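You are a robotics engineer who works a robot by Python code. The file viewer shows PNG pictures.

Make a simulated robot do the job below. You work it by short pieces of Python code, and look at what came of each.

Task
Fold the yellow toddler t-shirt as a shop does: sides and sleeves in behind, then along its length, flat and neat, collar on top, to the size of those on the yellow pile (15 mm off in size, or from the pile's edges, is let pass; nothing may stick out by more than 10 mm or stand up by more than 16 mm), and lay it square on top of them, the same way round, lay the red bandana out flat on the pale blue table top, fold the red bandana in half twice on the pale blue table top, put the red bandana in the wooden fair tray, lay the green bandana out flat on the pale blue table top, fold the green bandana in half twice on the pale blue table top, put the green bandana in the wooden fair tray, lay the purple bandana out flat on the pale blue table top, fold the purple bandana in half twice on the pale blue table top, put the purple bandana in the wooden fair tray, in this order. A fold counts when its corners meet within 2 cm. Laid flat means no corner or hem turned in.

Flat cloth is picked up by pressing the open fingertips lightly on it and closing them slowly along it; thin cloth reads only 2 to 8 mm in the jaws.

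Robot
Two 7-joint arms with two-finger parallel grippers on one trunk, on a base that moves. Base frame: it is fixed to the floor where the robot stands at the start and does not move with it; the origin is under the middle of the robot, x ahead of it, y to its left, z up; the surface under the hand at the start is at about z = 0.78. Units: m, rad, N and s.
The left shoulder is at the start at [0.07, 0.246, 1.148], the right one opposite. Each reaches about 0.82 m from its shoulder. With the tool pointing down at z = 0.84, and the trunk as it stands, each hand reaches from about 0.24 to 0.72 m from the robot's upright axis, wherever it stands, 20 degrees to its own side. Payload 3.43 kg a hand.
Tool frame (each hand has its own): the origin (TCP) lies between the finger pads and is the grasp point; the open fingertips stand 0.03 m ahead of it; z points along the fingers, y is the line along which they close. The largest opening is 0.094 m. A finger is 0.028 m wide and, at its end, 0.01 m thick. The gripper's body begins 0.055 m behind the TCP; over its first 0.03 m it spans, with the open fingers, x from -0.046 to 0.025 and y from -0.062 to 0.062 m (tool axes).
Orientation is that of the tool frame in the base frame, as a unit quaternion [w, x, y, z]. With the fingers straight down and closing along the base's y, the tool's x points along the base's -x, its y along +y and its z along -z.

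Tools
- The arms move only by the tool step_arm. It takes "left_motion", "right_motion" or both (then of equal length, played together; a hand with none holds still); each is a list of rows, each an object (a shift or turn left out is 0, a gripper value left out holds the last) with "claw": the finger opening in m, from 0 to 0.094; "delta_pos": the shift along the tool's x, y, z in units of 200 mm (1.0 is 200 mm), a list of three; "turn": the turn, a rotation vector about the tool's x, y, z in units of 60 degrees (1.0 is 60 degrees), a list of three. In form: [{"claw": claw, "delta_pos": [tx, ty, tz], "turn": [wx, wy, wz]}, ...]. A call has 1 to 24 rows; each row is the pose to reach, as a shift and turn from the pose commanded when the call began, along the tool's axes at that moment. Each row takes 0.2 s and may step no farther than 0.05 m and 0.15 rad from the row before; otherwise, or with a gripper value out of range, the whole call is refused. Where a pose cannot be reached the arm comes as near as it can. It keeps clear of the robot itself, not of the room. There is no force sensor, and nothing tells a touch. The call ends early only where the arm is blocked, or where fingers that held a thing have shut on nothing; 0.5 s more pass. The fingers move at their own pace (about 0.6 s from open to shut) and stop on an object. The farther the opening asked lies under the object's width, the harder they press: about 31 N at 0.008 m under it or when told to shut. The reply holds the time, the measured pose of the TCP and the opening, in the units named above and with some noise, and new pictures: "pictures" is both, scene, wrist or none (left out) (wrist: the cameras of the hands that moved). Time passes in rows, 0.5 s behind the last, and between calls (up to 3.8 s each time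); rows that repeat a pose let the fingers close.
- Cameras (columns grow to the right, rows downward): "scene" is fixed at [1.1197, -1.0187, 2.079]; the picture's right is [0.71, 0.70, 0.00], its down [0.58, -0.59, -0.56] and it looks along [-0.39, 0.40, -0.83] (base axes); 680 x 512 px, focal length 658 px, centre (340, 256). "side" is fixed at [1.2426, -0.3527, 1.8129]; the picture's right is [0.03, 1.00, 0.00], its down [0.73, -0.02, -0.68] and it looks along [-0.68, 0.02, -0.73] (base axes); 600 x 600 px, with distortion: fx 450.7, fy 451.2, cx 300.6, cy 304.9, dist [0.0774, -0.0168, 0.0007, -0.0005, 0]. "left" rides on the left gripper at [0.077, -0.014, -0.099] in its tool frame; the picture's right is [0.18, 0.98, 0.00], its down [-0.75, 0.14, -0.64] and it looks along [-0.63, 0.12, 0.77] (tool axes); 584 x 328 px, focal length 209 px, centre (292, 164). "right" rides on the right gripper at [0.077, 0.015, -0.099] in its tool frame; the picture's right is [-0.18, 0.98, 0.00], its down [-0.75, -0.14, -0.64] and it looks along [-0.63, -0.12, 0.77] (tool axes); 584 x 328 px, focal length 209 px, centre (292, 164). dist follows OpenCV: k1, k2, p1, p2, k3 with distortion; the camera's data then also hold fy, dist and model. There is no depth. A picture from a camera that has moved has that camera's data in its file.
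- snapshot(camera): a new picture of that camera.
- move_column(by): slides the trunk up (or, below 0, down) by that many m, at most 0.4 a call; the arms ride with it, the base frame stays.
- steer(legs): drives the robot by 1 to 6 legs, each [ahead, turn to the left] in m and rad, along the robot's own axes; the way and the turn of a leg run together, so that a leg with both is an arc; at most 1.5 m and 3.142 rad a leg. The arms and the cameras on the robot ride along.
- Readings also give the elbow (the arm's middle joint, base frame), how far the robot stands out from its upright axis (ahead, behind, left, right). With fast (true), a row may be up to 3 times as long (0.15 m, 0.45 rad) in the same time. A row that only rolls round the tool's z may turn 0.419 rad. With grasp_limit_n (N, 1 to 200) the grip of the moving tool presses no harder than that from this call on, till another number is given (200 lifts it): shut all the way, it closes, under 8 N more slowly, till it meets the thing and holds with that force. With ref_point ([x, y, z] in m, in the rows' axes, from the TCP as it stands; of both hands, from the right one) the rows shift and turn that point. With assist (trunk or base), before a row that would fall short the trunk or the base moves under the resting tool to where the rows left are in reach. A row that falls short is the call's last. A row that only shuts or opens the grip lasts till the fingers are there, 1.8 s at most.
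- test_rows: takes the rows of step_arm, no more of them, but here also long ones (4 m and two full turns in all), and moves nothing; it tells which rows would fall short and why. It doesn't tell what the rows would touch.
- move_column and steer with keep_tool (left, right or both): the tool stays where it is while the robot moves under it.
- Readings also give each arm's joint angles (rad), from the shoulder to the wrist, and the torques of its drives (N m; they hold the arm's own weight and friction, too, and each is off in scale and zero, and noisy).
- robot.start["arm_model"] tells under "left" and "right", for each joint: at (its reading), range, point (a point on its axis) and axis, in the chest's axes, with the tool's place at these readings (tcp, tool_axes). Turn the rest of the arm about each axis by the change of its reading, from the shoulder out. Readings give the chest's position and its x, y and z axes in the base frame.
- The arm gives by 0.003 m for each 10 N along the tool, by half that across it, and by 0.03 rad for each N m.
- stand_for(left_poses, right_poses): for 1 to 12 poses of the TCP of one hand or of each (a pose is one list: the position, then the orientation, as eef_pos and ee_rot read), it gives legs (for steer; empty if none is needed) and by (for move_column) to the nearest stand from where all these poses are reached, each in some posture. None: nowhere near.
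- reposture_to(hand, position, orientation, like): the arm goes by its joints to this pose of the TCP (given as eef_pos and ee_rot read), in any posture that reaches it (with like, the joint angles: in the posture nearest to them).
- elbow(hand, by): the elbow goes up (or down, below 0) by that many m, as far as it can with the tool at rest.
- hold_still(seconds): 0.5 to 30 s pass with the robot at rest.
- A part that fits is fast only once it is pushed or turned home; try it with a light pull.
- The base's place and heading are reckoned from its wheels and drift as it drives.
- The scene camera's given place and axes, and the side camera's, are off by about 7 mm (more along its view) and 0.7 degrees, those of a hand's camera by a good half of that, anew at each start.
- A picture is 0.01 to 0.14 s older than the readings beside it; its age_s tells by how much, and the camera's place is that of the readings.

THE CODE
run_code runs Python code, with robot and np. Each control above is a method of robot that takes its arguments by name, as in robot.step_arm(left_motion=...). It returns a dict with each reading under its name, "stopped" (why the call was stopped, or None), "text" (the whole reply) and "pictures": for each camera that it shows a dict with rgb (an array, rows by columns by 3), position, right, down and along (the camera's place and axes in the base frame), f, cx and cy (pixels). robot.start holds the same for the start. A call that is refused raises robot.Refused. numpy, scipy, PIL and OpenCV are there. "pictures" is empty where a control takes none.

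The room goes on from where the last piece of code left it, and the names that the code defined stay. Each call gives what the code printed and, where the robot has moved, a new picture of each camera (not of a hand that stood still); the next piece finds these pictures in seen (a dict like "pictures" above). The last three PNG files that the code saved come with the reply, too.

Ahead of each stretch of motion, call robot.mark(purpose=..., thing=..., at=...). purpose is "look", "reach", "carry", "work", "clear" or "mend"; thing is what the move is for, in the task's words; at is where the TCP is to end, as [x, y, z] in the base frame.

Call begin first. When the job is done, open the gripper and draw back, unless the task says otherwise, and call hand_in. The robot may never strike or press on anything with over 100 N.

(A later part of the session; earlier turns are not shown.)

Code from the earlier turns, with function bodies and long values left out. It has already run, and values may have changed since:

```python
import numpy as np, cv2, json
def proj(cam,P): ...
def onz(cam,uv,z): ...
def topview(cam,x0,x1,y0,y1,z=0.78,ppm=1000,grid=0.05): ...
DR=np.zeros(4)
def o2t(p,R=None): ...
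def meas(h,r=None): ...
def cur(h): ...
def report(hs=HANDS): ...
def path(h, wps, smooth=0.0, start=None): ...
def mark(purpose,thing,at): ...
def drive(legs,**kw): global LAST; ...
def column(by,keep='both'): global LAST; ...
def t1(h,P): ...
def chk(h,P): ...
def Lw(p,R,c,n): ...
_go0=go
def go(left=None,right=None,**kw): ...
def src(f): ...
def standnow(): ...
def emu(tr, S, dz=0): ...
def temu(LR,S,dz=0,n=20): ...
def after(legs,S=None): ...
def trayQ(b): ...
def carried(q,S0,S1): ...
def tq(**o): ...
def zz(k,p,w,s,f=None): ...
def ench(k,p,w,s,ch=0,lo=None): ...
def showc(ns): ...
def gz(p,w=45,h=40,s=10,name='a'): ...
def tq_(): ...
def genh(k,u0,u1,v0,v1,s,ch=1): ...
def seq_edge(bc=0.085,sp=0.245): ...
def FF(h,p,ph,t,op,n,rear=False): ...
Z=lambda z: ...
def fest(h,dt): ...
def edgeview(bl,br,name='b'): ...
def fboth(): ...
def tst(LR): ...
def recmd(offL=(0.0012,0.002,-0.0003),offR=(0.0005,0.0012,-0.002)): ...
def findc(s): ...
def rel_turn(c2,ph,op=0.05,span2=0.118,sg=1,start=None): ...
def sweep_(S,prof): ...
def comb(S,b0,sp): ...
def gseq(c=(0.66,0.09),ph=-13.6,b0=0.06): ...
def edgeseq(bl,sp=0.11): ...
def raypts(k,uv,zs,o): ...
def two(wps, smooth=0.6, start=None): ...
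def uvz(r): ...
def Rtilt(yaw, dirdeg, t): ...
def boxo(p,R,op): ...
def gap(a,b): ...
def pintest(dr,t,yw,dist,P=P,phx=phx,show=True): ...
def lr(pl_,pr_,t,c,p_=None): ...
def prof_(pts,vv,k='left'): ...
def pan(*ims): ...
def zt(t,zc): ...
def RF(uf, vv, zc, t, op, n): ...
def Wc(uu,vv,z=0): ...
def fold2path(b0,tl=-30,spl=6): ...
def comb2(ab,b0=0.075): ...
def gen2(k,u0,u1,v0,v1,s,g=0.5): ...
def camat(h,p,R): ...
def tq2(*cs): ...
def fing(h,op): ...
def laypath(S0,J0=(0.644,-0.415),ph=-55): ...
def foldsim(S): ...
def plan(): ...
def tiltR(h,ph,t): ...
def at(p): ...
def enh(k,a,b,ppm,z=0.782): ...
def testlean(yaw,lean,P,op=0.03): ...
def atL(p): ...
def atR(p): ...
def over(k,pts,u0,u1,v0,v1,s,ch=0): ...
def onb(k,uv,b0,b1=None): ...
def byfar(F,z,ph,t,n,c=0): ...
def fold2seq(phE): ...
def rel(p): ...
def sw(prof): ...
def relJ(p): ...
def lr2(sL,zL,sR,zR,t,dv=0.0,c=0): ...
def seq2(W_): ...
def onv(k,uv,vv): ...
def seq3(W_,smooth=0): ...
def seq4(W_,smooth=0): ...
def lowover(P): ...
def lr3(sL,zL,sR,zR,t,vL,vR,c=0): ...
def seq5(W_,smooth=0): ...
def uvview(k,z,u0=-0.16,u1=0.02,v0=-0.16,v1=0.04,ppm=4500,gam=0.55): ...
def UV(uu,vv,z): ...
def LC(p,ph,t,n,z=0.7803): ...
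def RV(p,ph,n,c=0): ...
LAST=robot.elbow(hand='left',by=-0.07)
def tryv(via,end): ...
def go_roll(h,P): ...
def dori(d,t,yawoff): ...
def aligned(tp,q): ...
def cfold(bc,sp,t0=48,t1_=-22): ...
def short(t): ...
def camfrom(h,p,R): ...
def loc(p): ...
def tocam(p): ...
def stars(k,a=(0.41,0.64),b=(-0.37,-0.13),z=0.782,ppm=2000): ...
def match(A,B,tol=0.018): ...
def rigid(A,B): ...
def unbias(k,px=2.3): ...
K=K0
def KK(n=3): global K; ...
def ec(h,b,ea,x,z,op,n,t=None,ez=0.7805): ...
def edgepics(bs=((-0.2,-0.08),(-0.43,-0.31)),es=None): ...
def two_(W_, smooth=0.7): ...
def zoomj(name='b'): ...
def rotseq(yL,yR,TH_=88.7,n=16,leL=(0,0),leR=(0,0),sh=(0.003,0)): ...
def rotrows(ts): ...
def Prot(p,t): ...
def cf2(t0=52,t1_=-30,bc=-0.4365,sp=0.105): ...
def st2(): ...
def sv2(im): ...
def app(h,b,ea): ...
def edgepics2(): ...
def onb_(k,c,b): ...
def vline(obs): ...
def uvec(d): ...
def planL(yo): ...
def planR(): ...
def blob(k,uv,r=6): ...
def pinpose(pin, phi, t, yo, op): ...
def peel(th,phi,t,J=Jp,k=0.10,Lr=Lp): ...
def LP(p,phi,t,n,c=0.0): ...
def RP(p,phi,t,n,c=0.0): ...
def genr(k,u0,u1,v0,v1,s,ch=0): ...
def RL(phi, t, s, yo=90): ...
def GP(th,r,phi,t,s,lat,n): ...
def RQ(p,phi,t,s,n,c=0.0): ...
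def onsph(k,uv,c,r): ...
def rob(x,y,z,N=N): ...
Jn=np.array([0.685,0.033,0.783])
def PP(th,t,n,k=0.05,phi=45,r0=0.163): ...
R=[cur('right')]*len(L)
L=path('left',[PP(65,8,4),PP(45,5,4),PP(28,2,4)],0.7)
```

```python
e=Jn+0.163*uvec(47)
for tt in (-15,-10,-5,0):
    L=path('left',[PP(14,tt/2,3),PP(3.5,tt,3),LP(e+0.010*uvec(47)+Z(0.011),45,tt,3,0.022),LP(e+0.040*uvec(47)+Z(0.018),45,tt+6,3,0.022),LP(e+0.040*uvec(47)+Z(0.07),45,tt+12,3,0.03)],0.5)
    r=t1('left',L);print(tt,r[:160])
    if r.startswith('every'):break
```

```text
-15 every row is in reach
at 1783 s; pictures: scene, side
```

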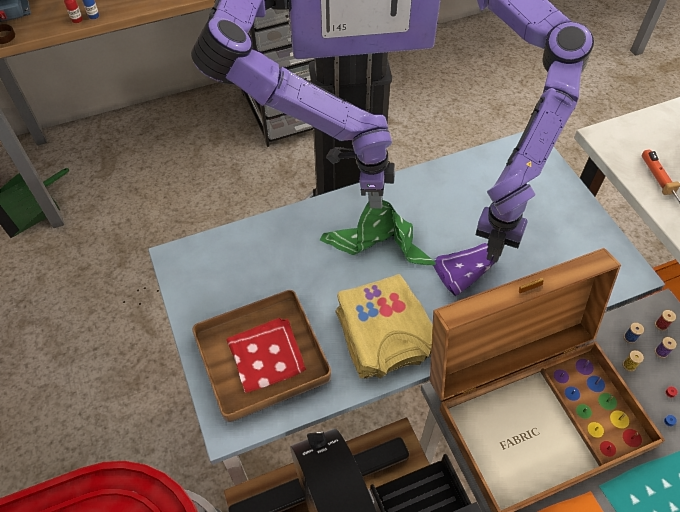

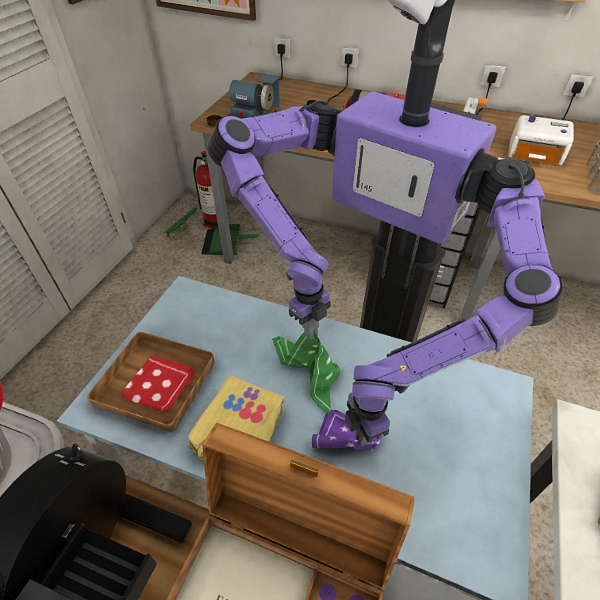

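```python
L1=path('left',[PP(14,-7,3),PP(3.5,-15,3)],0.5);mark('carry','purple bandana',L1[-1][0]);go(L1)
L=path('left',[LP(e+0.004*uvec(47)+Z(0.011),45,-15,2,0.016),LP(e+0.012*uvec(47)+Z(0.012),45,-14,2,0.022),LP(e+0.040*uvec(47)+Z(0.020),45,-7,3,0.022),LP(e+0.030*uvec(47)+Z(0.075),45,2,3,0.03)],0.5)
mark('clear','purple bandana',L[-1][0]);go(L)
KK(3)
sv2(np.hstack([genh('scene',425,525,225,305,8),genh('side',300,400,390,470,8)]))
sv2(genh('left',100,380,0,220,4))
```

```text
left at [0.8014 0.155  0.8194] off mm [ 0.6 -1.7 -2.5] rot [-0.008  0.006 -0.009] grip 0.0035 q [ 1.19  0.47  1.49  0.69 -0.9  -1.48  0.02]
left at [0.8172 0.1731 0.8847] off mm [ 1.3 -0.3 -3.3] rot [-0.014  0.006 -0.009] grip 0.0307 q [ 1.38  0.64  1.36  1.1  -1.17 -1.43  0.35]
at 1787 s; pictures: scene, left, side, p117.png, p118.png
```

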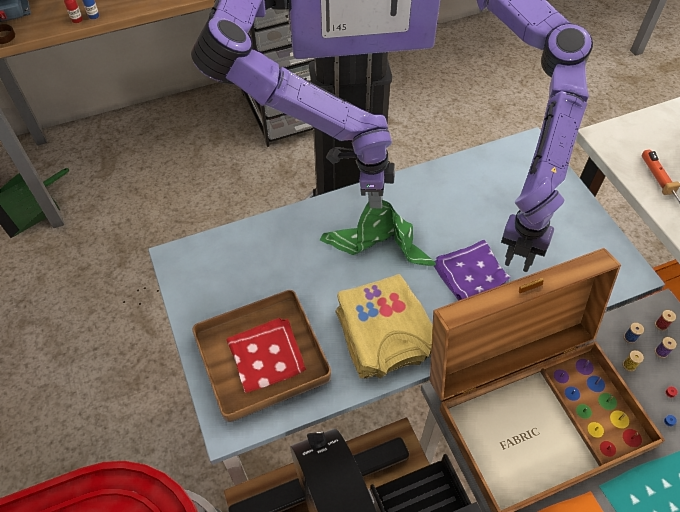

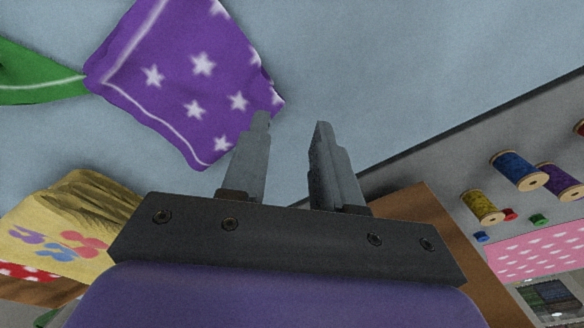

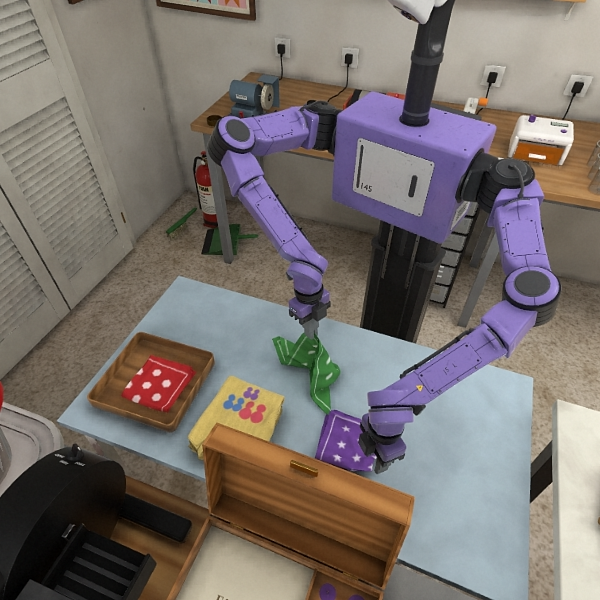

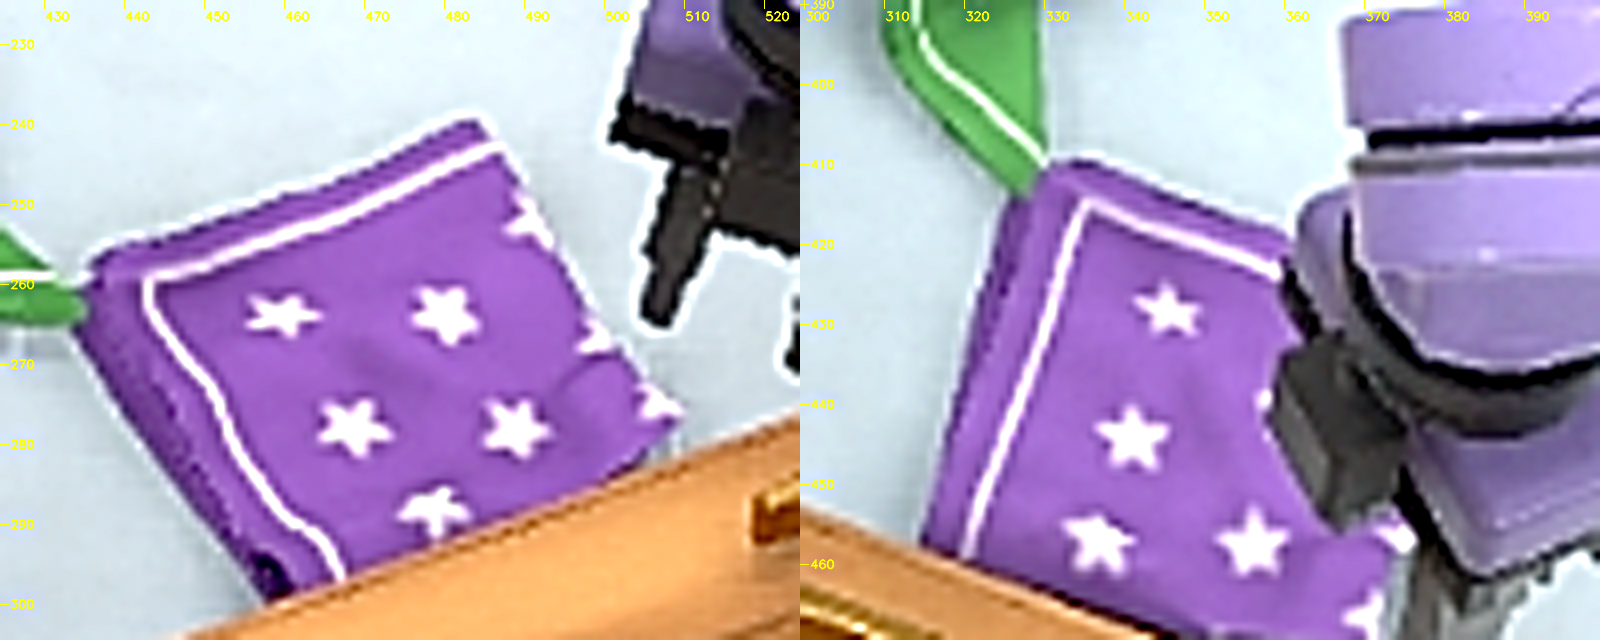

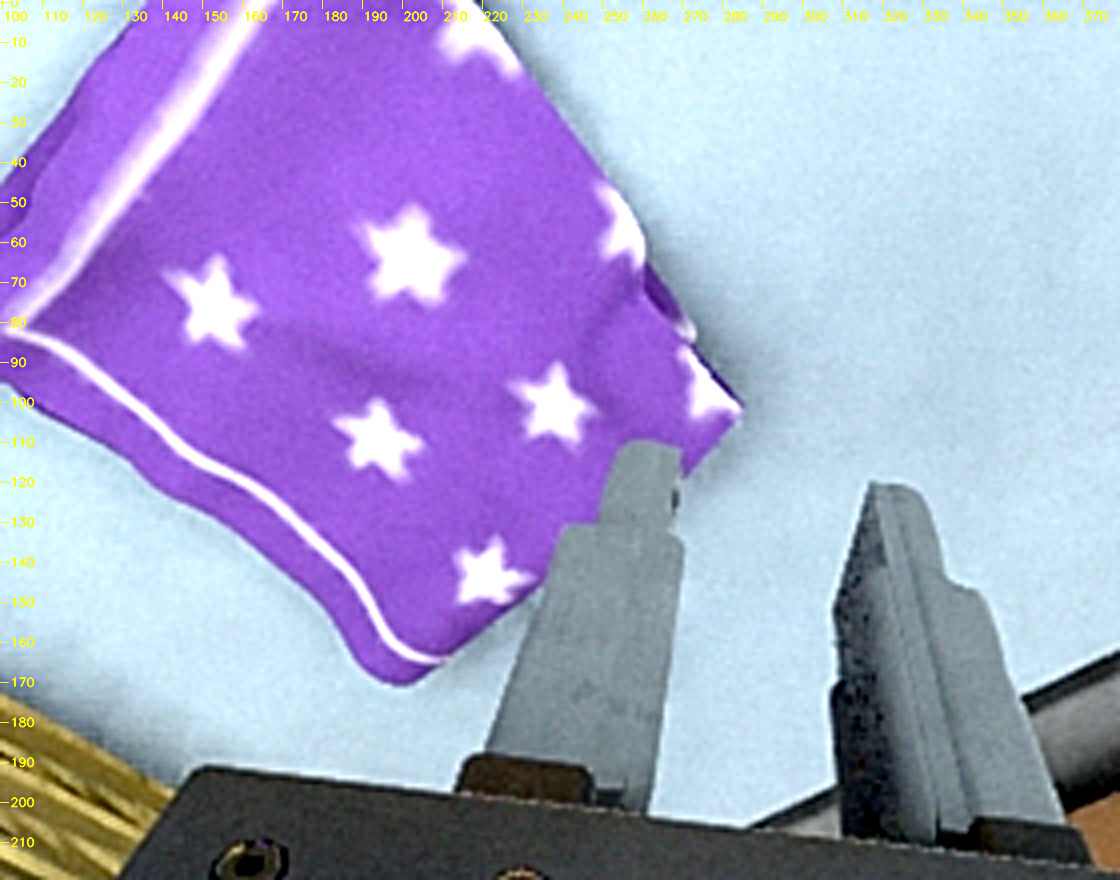

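```python
for s,d,l in [((459.5,264),(345.5,428.5),(153,76)),((469,278),(341,444),(194,109)),((489,278),(356.5,457.5),(238,101))]:
    s=blob('scene',s,5);d=blob('side',d,5);l=blob('left',l,12)
    print(np.round(onz(K['scene'],s,0.79),4),np.round(onz(K['side'],d,0.79),4),np.round(onz(K['left'],l,0.79),4),tq(scene=s,side=d))
print(DR)
sv2(np.hstack([genh('scene',310,445,190,280,7),genh('side',262,352,325,415,7)]))
sv2(np.hstack([topview(K[k],0.44,0.74,-0.24,0.08,0.7825,2300,0.02) for k in ('scene','side')]))
sv2(genh('right',190,370,0,190,5))
```

```text
[0.7363 0.0786 0.79  ] [0.7372 0.0803 0.79  ] [0.7342 0.0875 0.79  ] (array([0.735 , 0.08  , 0.7867]), [0.4, 0.4])
[0.779  0.0795 0.79  ] [0.7798 0.0823 0.79  ] [0.7747 0.0913 0.79  ] (array([0.7768, 0.0818, 0.7848]), [0.4, 0.4])
[0.797  0.1228 0.79  ] [0.7979 0.1246 0.79  ] [0.7932 0.1317 0.79  ] (array([0.7957, 0.1245, 0.7864]), [0.5, 0.5])
[ 0.00139721 -0.00576737  0.00675738  0.        ]
at 1787 s; pictures: p119.png, p120.png, p121.png
```

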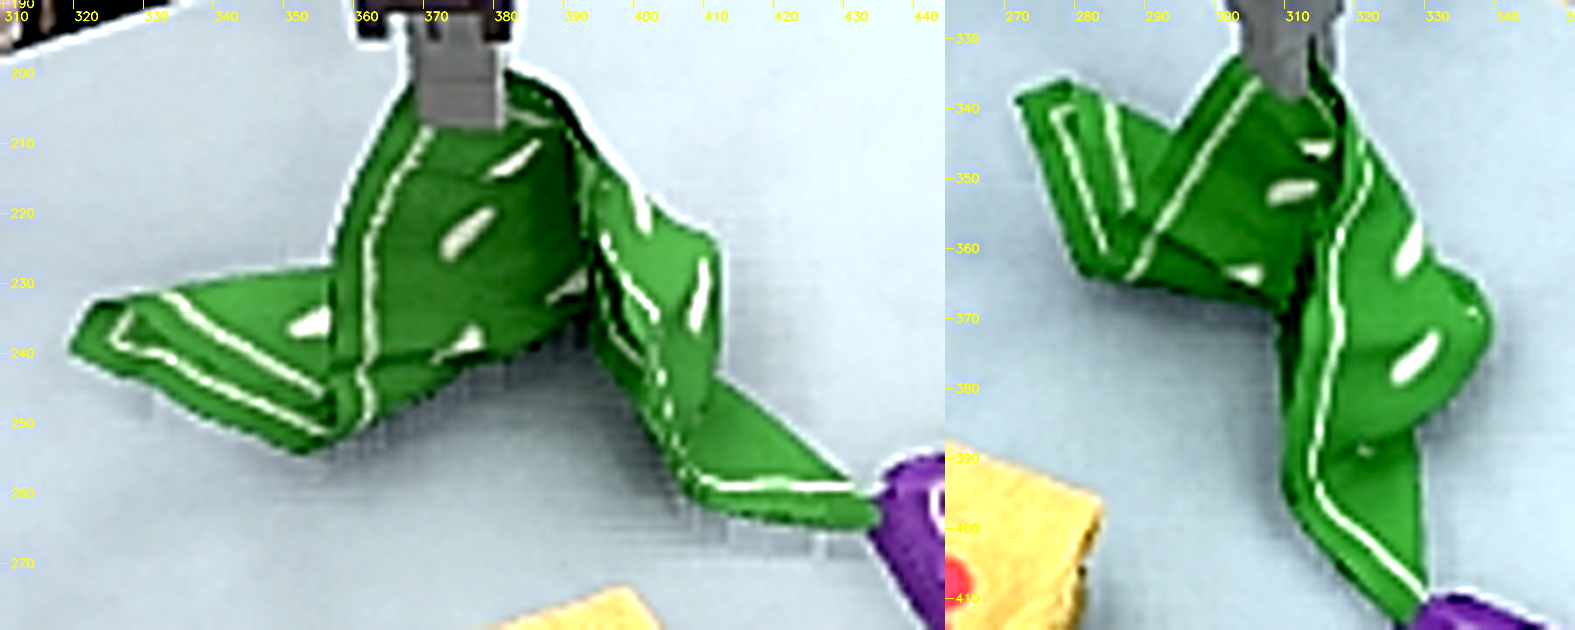

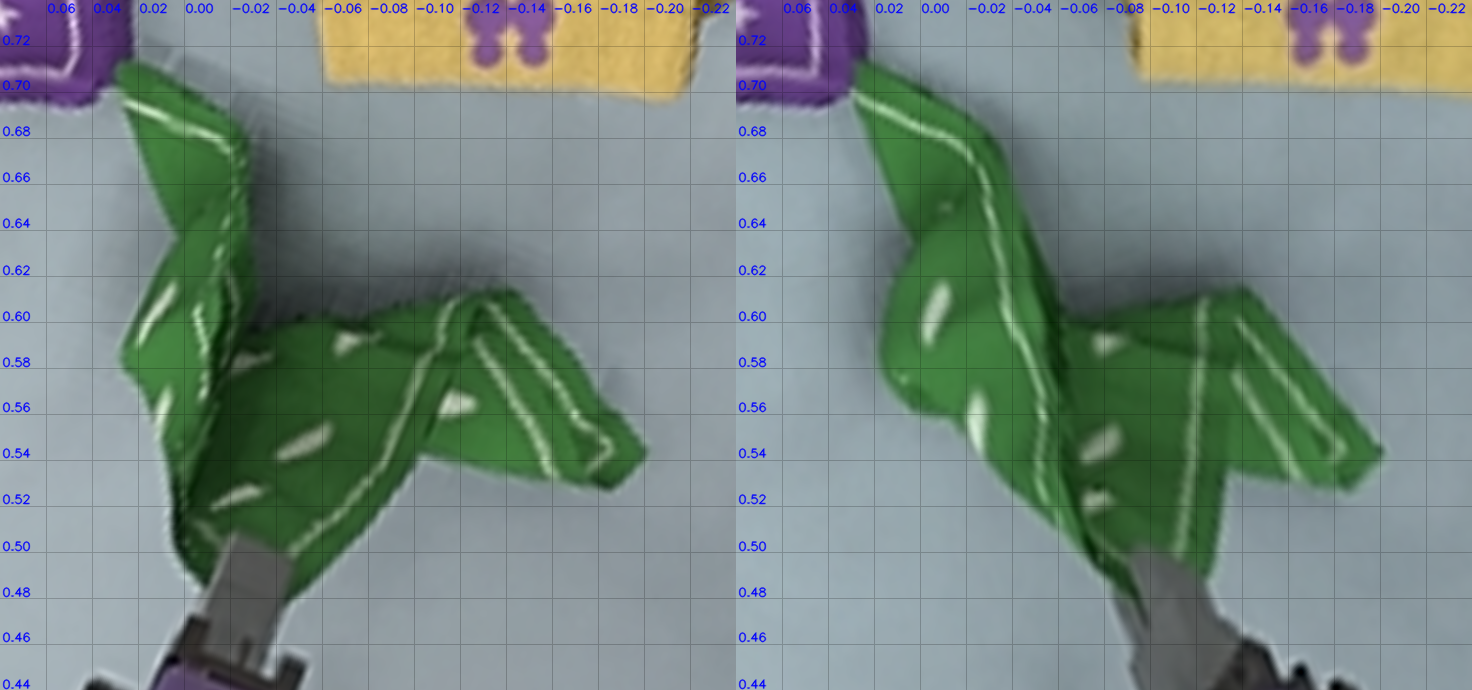

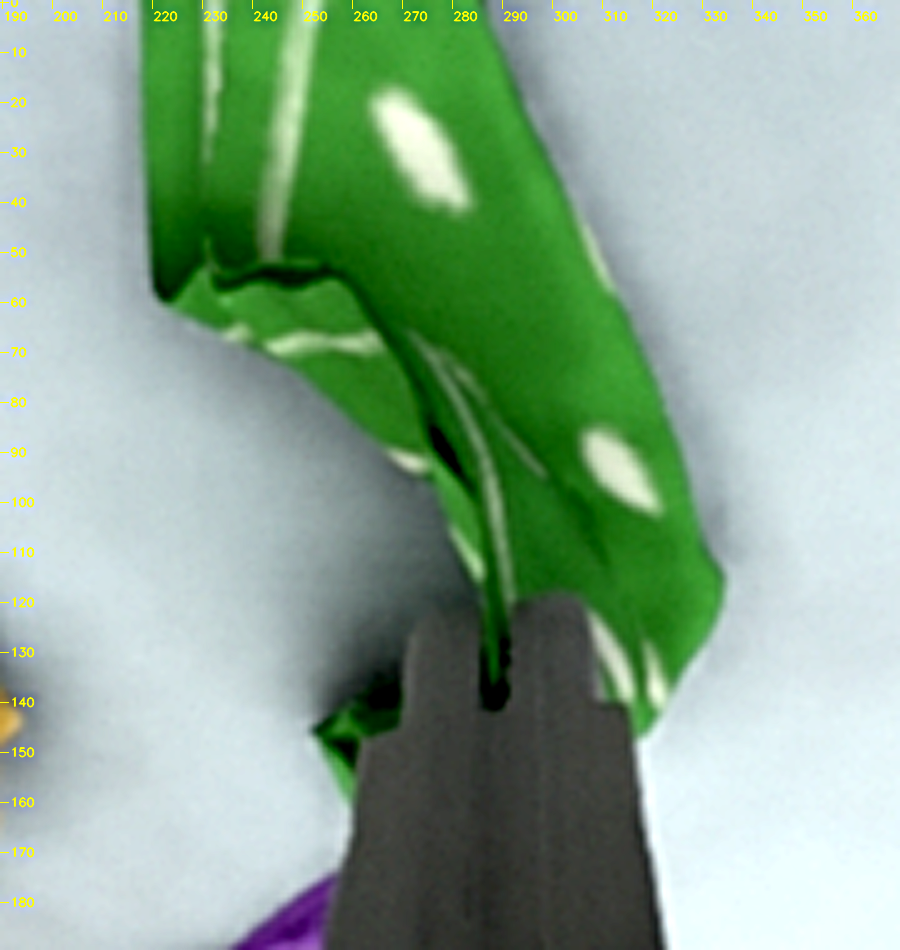

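```python
print(src(o2t));print(src(_go0))
DR[0]+=0.003;DR[1]+=-0.009
KK(2);print(np.round(onz(K['left'],blob('left',(194,109),12),0.79),4))
report()
pin0=np.array([0.572,-0.166,0.783])
def pinL(p,phi,t,n,c=0.0):
    R=dori(phi,t,0);xd=R[:,0]   # near (lowest) side edge of the finger ends touches p
    return Lw(np.array(p)-xd*0.014*np.sign(-xd[2]) ,R,c,n)
for phi,t in [(-40,30),(-40,38),(-25,35)]:
    L=path('left',[Lw(np.array([0.66,0.13,0.93]),dori(-35,5,0),0.0,6),Lw(np.array([0.50,0.03,0.92]),dori(phi,t*0.6,0),0.0,6),pinL(pin0+np.array([-0.04,0.035,0.07]),phi,t,6),pinL(pin0+Z(0.02),phi,t,4),pinL(pin0,phi,t,2)],1.0)
    pR,RR,_=cur('right')
    R=path('right',[Lw(np.array([0.635,-0.085,0.905]),RL(-28,0,6),0.0,10),Lw(np.array([0.635,-0.085,0.905]),RL(-28,0,6),0.0,14)],1.0)
    print(phi,t,tst((L,R))[:300],min(gap(l,r) for l,r in zip(L,R)),chk('left',L))
```

```text
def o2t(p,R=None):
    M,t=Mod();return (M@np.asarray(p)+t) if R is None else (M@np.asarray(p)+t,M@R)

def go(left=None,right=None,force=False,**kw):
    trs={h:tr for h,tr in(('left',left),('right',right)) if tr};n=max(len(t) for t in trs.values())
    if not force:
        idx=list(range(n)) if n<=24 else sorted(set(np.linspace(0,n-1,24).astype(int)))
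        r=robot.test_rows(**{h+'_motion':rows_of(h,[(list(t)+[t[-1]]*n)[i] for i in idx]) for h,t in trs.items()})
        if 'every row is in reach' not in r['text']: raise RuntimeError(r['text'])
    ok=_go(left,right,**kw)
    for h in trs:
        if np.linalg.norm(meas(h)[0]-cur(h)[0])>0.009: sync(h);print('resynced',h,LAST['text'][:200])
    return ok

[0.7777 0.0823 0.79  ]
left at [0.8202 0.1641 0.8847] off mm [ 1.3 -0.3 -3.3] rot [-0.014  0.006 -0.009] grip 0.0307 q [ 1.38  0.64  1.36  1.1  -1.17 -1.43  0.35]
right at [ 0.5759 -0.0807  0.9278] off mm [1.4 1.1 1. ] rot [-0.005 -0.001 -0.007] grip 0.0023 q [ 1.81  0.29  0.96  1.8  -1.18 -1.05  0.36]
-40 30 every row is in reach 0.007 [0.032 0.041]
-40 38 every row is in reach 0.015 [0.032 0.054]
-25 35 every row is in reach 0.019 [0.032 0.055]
at 1787 s; pictures: scene, side
```

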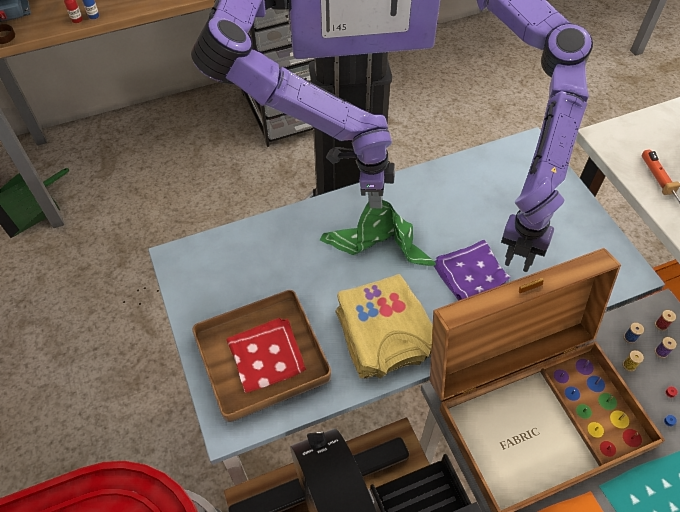

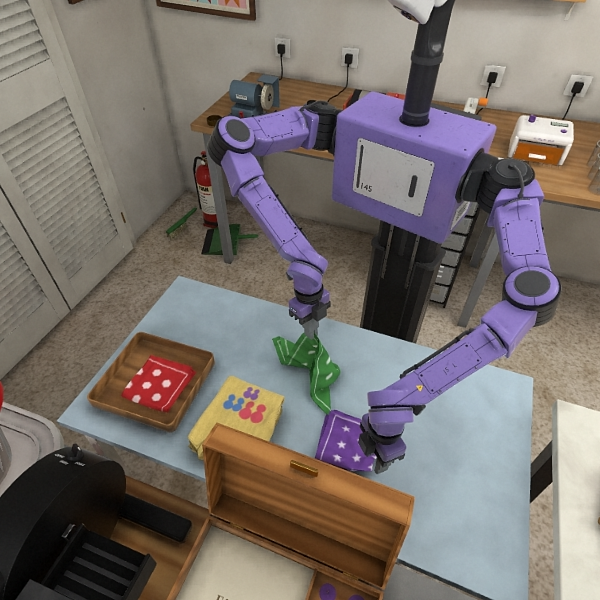

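```python
print(src(boxo))
for phi,t,ra in [(-30,45,0.64),(-35,42,0.65),(-25,40,0.645)]:
    L=path('left',[Lw(np.array([0.64,0.15,0.92]),dori(-35,12,0),0.0,6),Lw(np.array([0.48,0.03,0.89]),dori(phi,t*0.7,0),0.0,6),pinL(pin0+np.array([-0.065,0.04,0.06]),phi,t,5),pinL(pin0+np.array([-0.01,0.005,0.022]),phi,t,4),pinL(pin0,phi,t,3)],1.0)
    R=path('right',[Lw(np.array([ra,-0.08,0.905]),RL(-28,0,0),0.0,10),Lw(np.array([ra,-0.08,0.905]),RL(-28,0,0),0.0,14)],1.0)
    print(phi,t,tst((L,R))[:300],[gap(l,r) for l,r in zip(L,R)][4::2],chk('left',L))
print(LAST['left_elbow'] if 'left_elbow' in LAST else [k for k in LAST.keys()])
```

```text
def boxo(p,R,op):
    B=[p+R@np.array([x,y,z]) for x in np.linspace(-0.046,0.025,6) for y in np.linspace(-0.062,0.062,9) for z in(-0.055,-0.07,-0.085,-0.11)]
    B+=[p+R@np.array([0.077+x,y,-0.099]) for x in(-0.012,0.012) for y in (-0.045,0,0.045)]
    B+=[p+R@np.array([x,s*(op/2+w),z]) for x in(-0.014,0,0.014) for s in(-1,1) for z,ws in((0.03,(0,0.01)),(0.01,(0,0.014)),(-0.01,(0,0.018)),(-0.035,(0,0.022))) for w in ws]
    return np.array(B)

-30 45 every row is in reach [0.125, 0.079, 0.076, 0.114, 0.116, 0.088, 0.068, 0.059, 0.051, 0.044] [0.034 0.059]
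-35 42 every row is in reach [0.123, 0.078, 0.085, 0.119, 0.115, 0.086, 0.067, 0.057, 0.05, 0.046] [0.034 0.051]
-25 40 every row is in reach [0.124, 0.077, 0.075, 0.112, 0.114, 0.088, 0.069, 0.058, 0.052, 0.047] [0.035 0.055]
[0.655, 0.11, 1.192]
at 1787 s; pictures: scene, side
```

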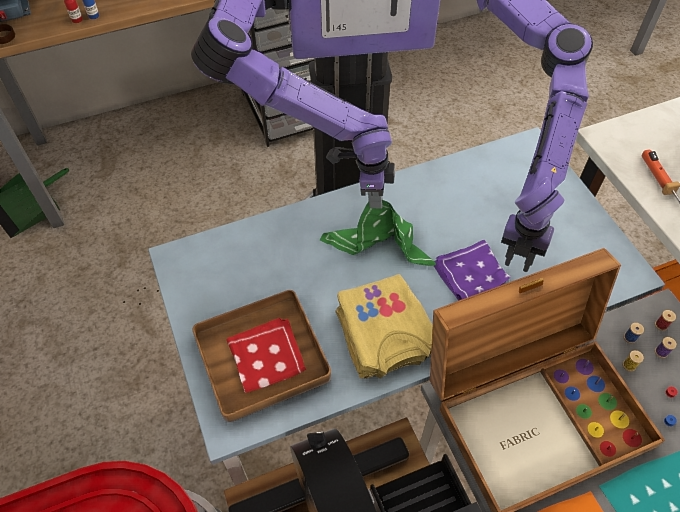

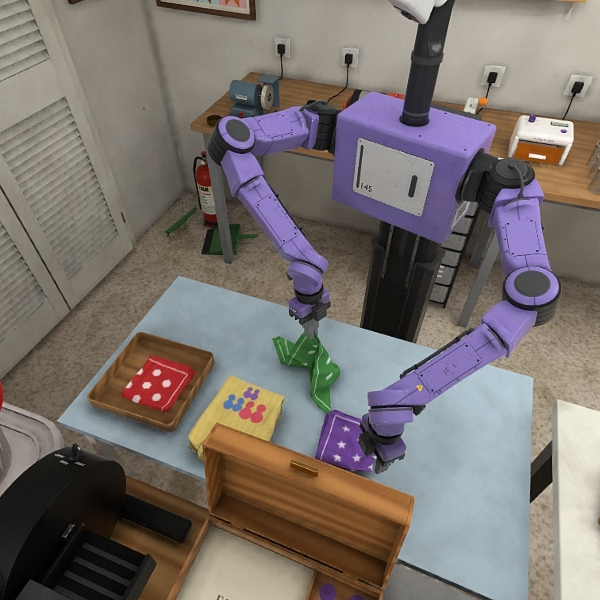

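```python
phi,t,ra=-35,40,0.648
L=path('left',[Lw(np.array([0.64,0.15,0.92]),dori(-35,12,0),0.0,6),Lw(np.array([0.48,0.03,0.89]),dori(phi,t*0.7,0),0.0,6),pinL(pin0+np.array([-0.065,0.04,0.06]),phi,t,5),pinL(pin0+np.array([-0.01,0.005,0.022]),phi,t,4)],1.0)
R=path('right',[Lw(np.array([ra,-0.08,0.903]),RL(-28,0,0),0.0,12),Lw(np.array([ra,-0.08,0.903]),RL(-28,0,0),0.0,9)],1.0)
mark('reach','green bandana',L[-1][0]);go(L,R)
KK(3)
sv2(np.hstack([genh('scene',310,445,190,280,6),genh('side',262,352,325,415,6)]))
sv2(genh('left',170,420,20,190,5))
sv2(genh('right',190,420,0,190,4))
```

```text
left at [ 0.5541 -0.1553  0.8381] off mm [-0.9  0.8  1.1] rot [-0.007  0.007 -0.008] grip 0.0 q [ 1.12  0.16  1.22  1.68 -2.45 -1.35  1.99]
right at [ 0.6492 -0.0794  0.9339] off mm [1.2 0.6 0.9] rot [-0.006 -0.005 -0.004] grip 0.0023 q [ 1.75  0.12  0.99  1.41 -0.93 -1.25  0.19]
at 1792 s; pictures: scene, right, left, side, p122.png, p123.png, p124.png
```

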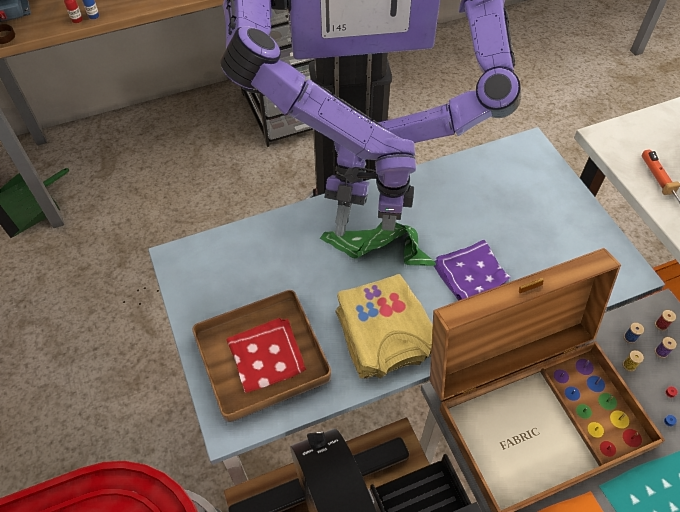

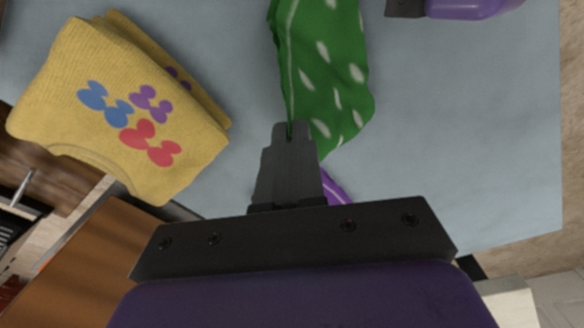

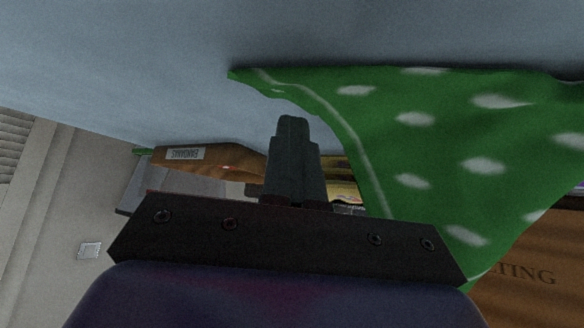

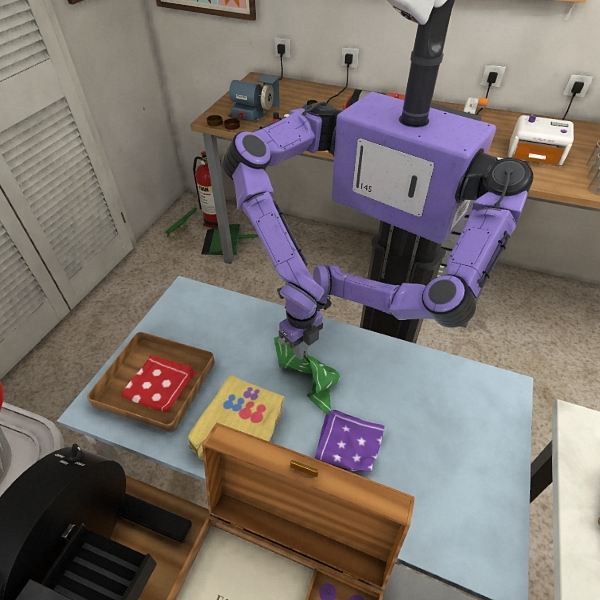

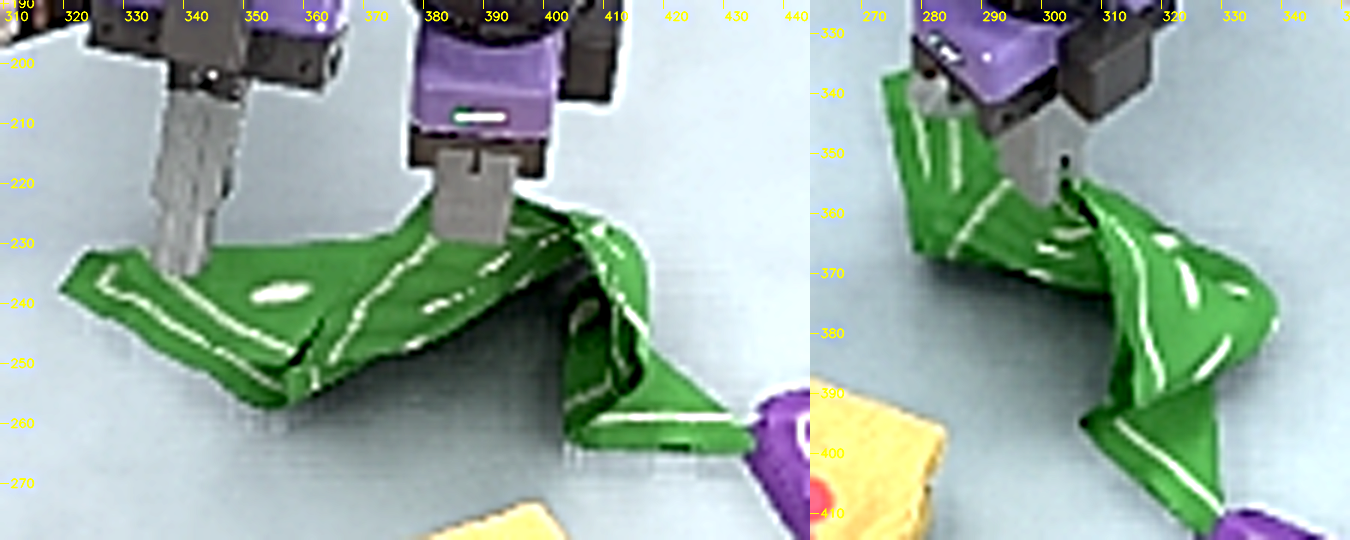

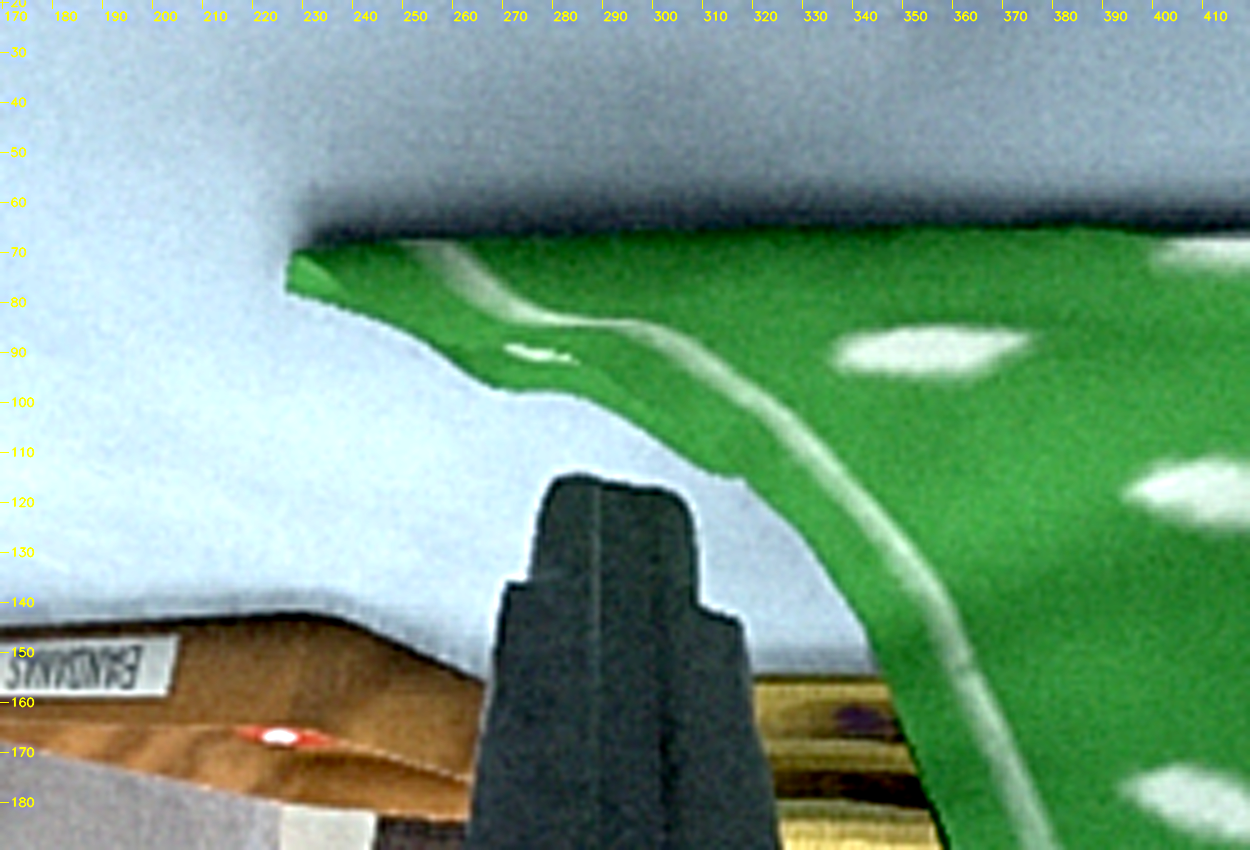

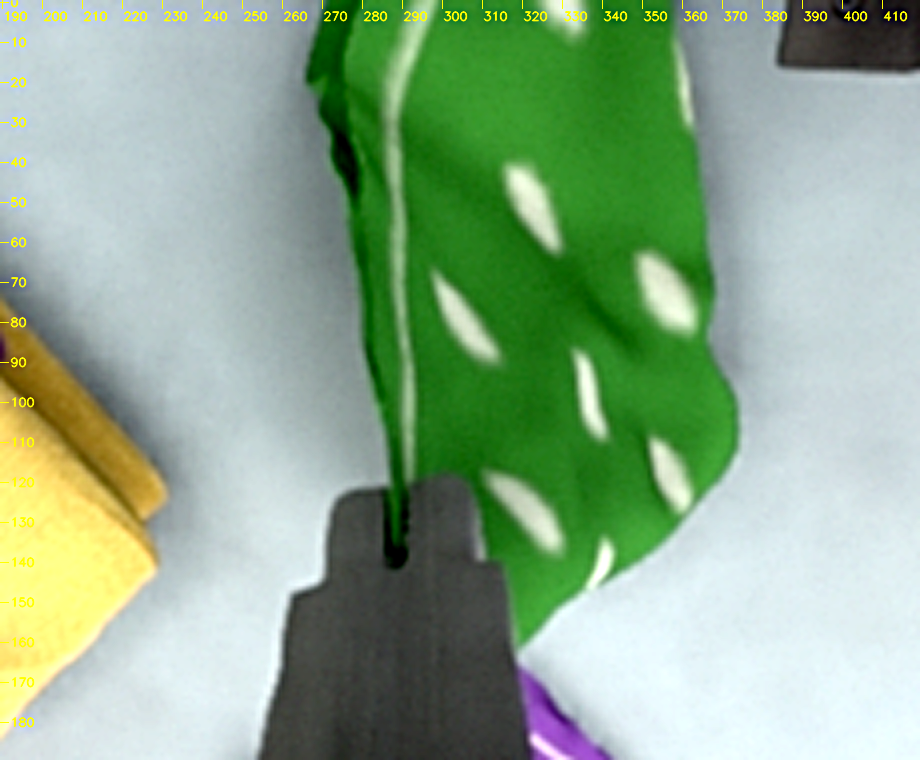

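```python
KK(5)
p,R=meas('left');tp=p+R[:,2]*0.03
C4=[tp+R[:,0]*sx*0.012+R[:,1]*sy*0.010 for sx,sy in((1,1),(1,-1),(-1,-1),(-1,1))]
print(np.round(C4,4))
im=genh('scene',315,375,215,265,16).copy()
for c in C4:
    u_,v_=proj(K['scene'],c);cv2.circle(im,(int((u_-315)*16),int((v_-215)*16)),5,(255,0,0),-1)
sv2(im)
sv2(np.hstack([topview(K[k],0.51,0.65,-0.22,-0.10,0.783,6000,0.01) for k in ('scene','side')]))
print('line in left cam',np.round(onz(K['left'],np.array([277.,90]),0.783),4),np.round(onz(K['left'],np.array([277.,90]),0.787),4))
```

```text
[[ 0.5679 -0.1532  0.8073]
 [ 0.5563 -0.1695  0.8075]
 [ 0.5714 -0.18    0.8229]
 [ 0.583  -0.1638  0.8227]]
line in left cam [ 0.5635 -0.1792  0.783 ] [ 0.5578 -0.175   0.787 ]
at 1792 s; pictures: p125.png, p126.png
```

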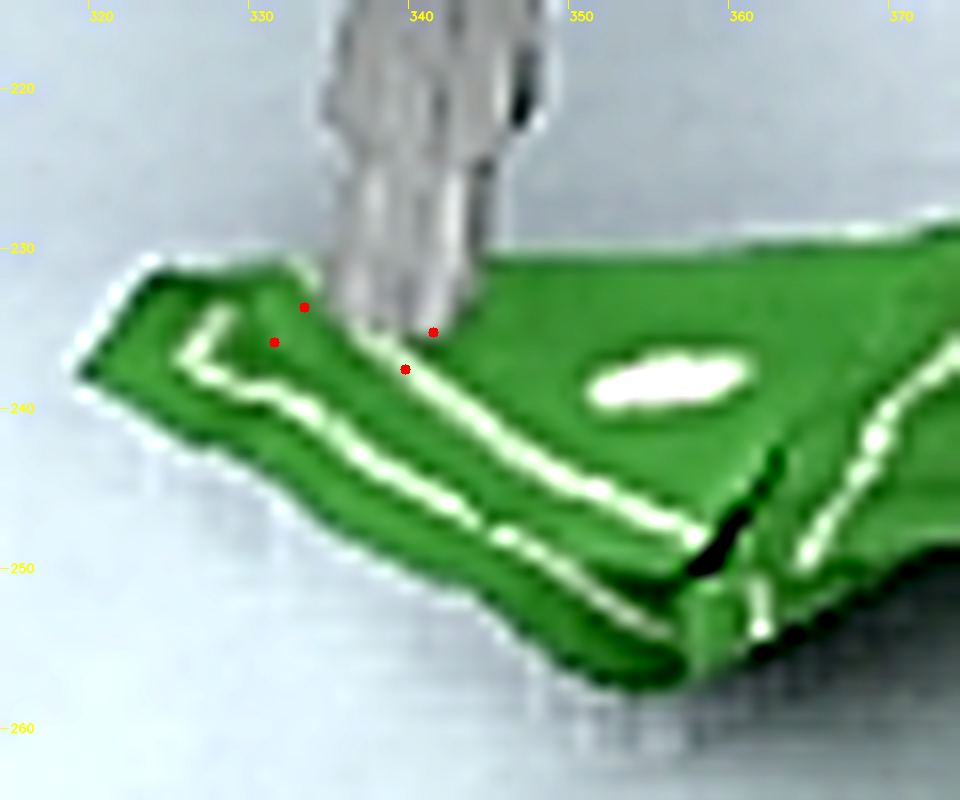

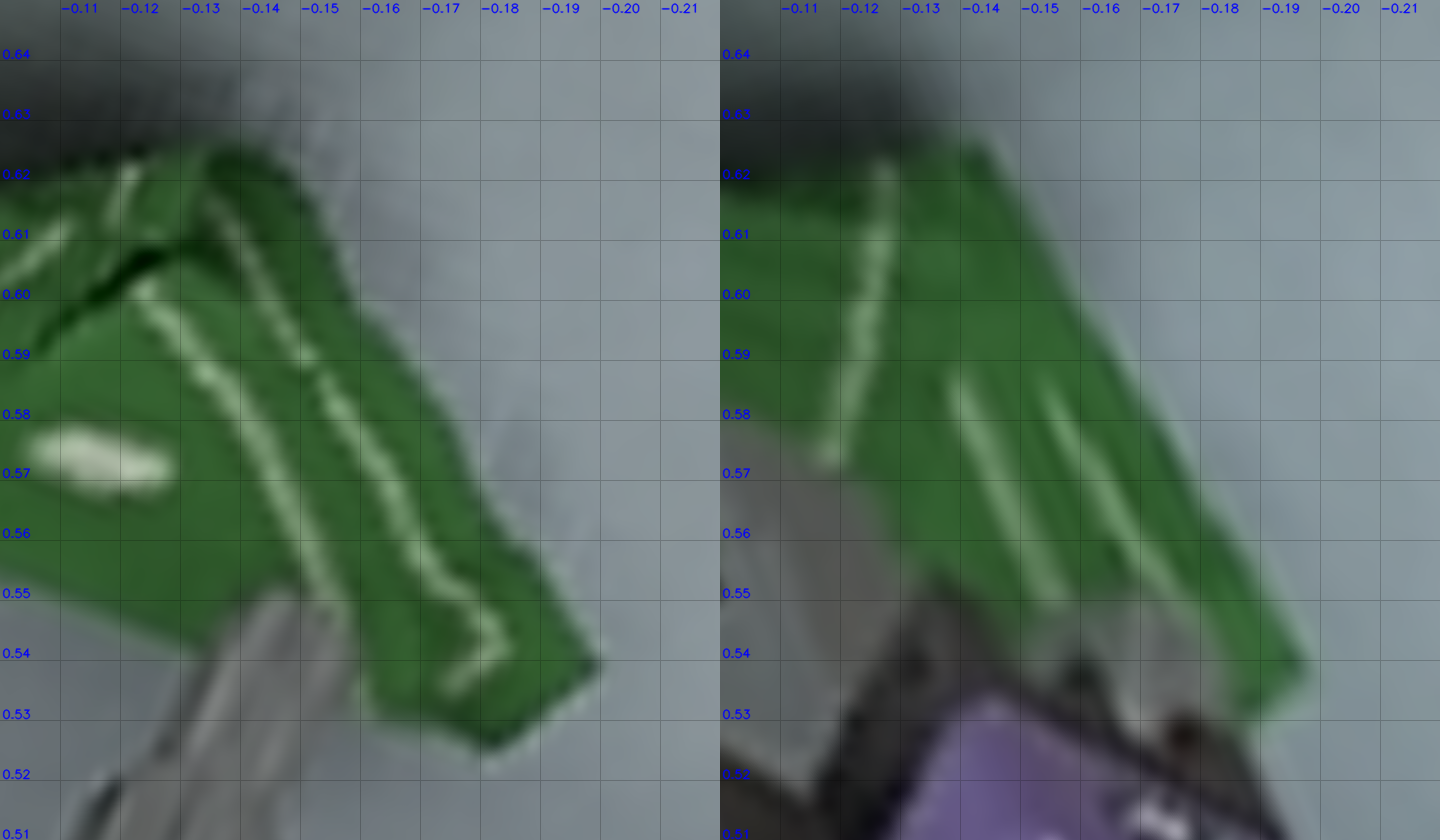

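```python
im=genh('side',265,315,325,370,16).copy()
pr,Rr=meas('right');tr=pr+Rr[:,2]*0.03
D4=[tr+Rr[:,0]*sx*0.012+Rr[:,1]*sy*0.011 for sx,sy in((1,1),(1,-1),(-1,-1),(-1,1))]
for c in C4+D4:
    u_,v_=proj(K['side'],c);cv2.circle(im,(int((u_-265)*16),int((v_-325)*16)),5,(255,0,0),-1)
im2=genh('scene',365,415,200,245,16).copy()
for c in D4:
    u_,v_=proj(K['scene'],c);cv2.circle(im2,(int((u_-365)*16),int((v_-200)*16)),5,(255,0,0),-1)
sv2(np.hstack([im,im2]))
for uv_l,uv_s in [((355,89.5),(356.5,238.5))]:
    l=blob('left',uv_l,20);s=blob('scene',uv_s,6);print(l,s,tq(left=l,scene=s))
```

```text
[354.34910492  89.87164617] [356.04844386 238.51411221] (array([ 0.5733, -0.1218,  0.7864]), [2.8, 2.8])
at 1792 s; pictures: p127.png
```

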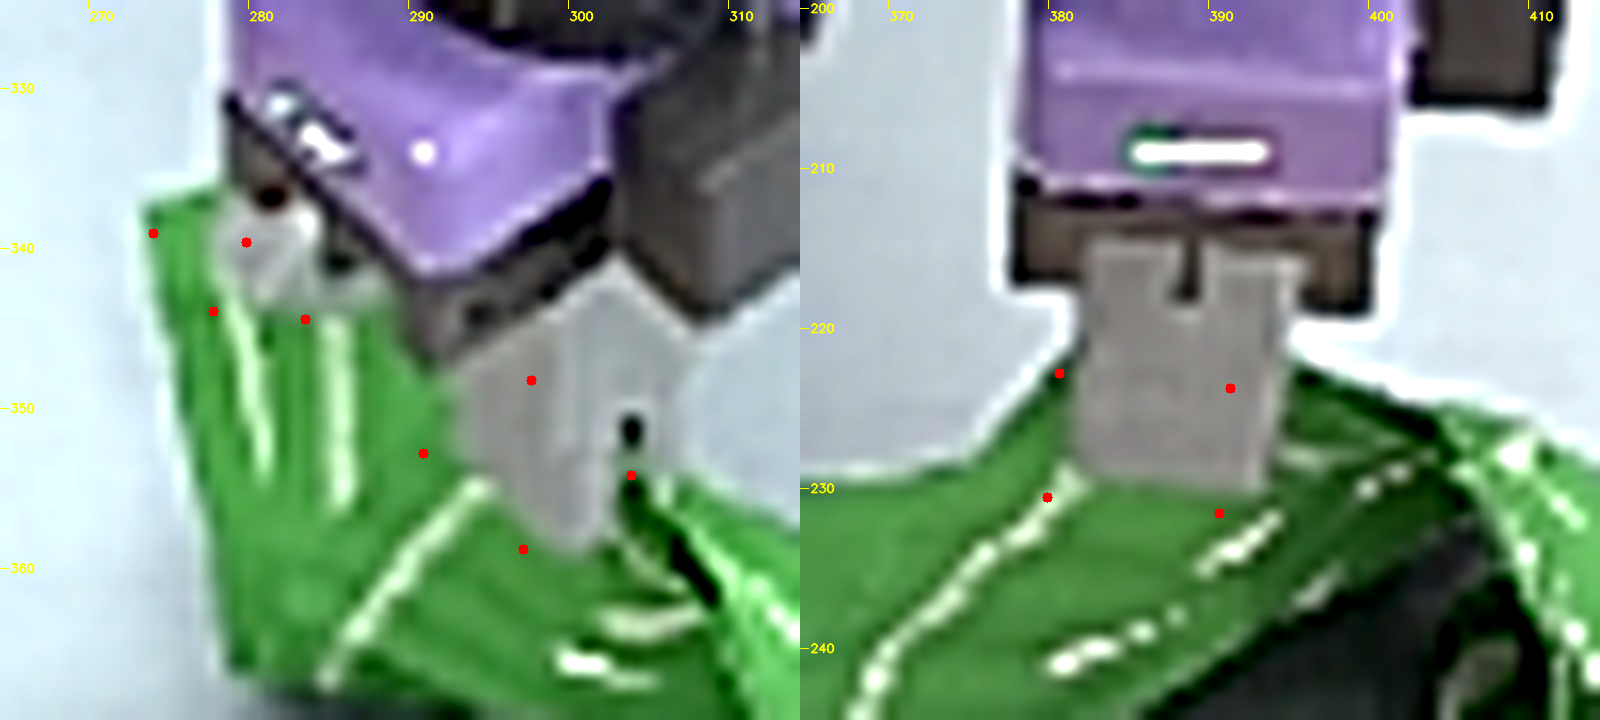

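```python
DR[1]+=0.007
pin0=np.array([0.5955,-0.1545,0.778]);out=uvec(-55)
phi,t=-46,39
L=path('left',[pinL(pin0+out*0.007+Z(0.022),phi,t,4),pinL(pin0+out*0.002+Z(0.007),phi,t,2),pinL(pin0,phi,t,2)],0.4)
R=path('right',[Lw(np.array([0.662,-0.068,0.895]),RL(-28,-4,0),0.0,4),Lw(np.array([0.662,-0.068,0.895]),RL(-28,-4,0),0.0,4)],0.5)
print(tst((L,R))[:300],[gap(l,r) for l,r in zip(L,R)],np.linalg.norm(np.array([0.662,-0.068,0.895])-pin0))
```

```text
every row is in reach [0.04, 0.036, 0.033, 0.03, 0.03, 0.029, 0.03, 0.03] 0.1599796862104686
at 1792 s; pictures: scene, side
```

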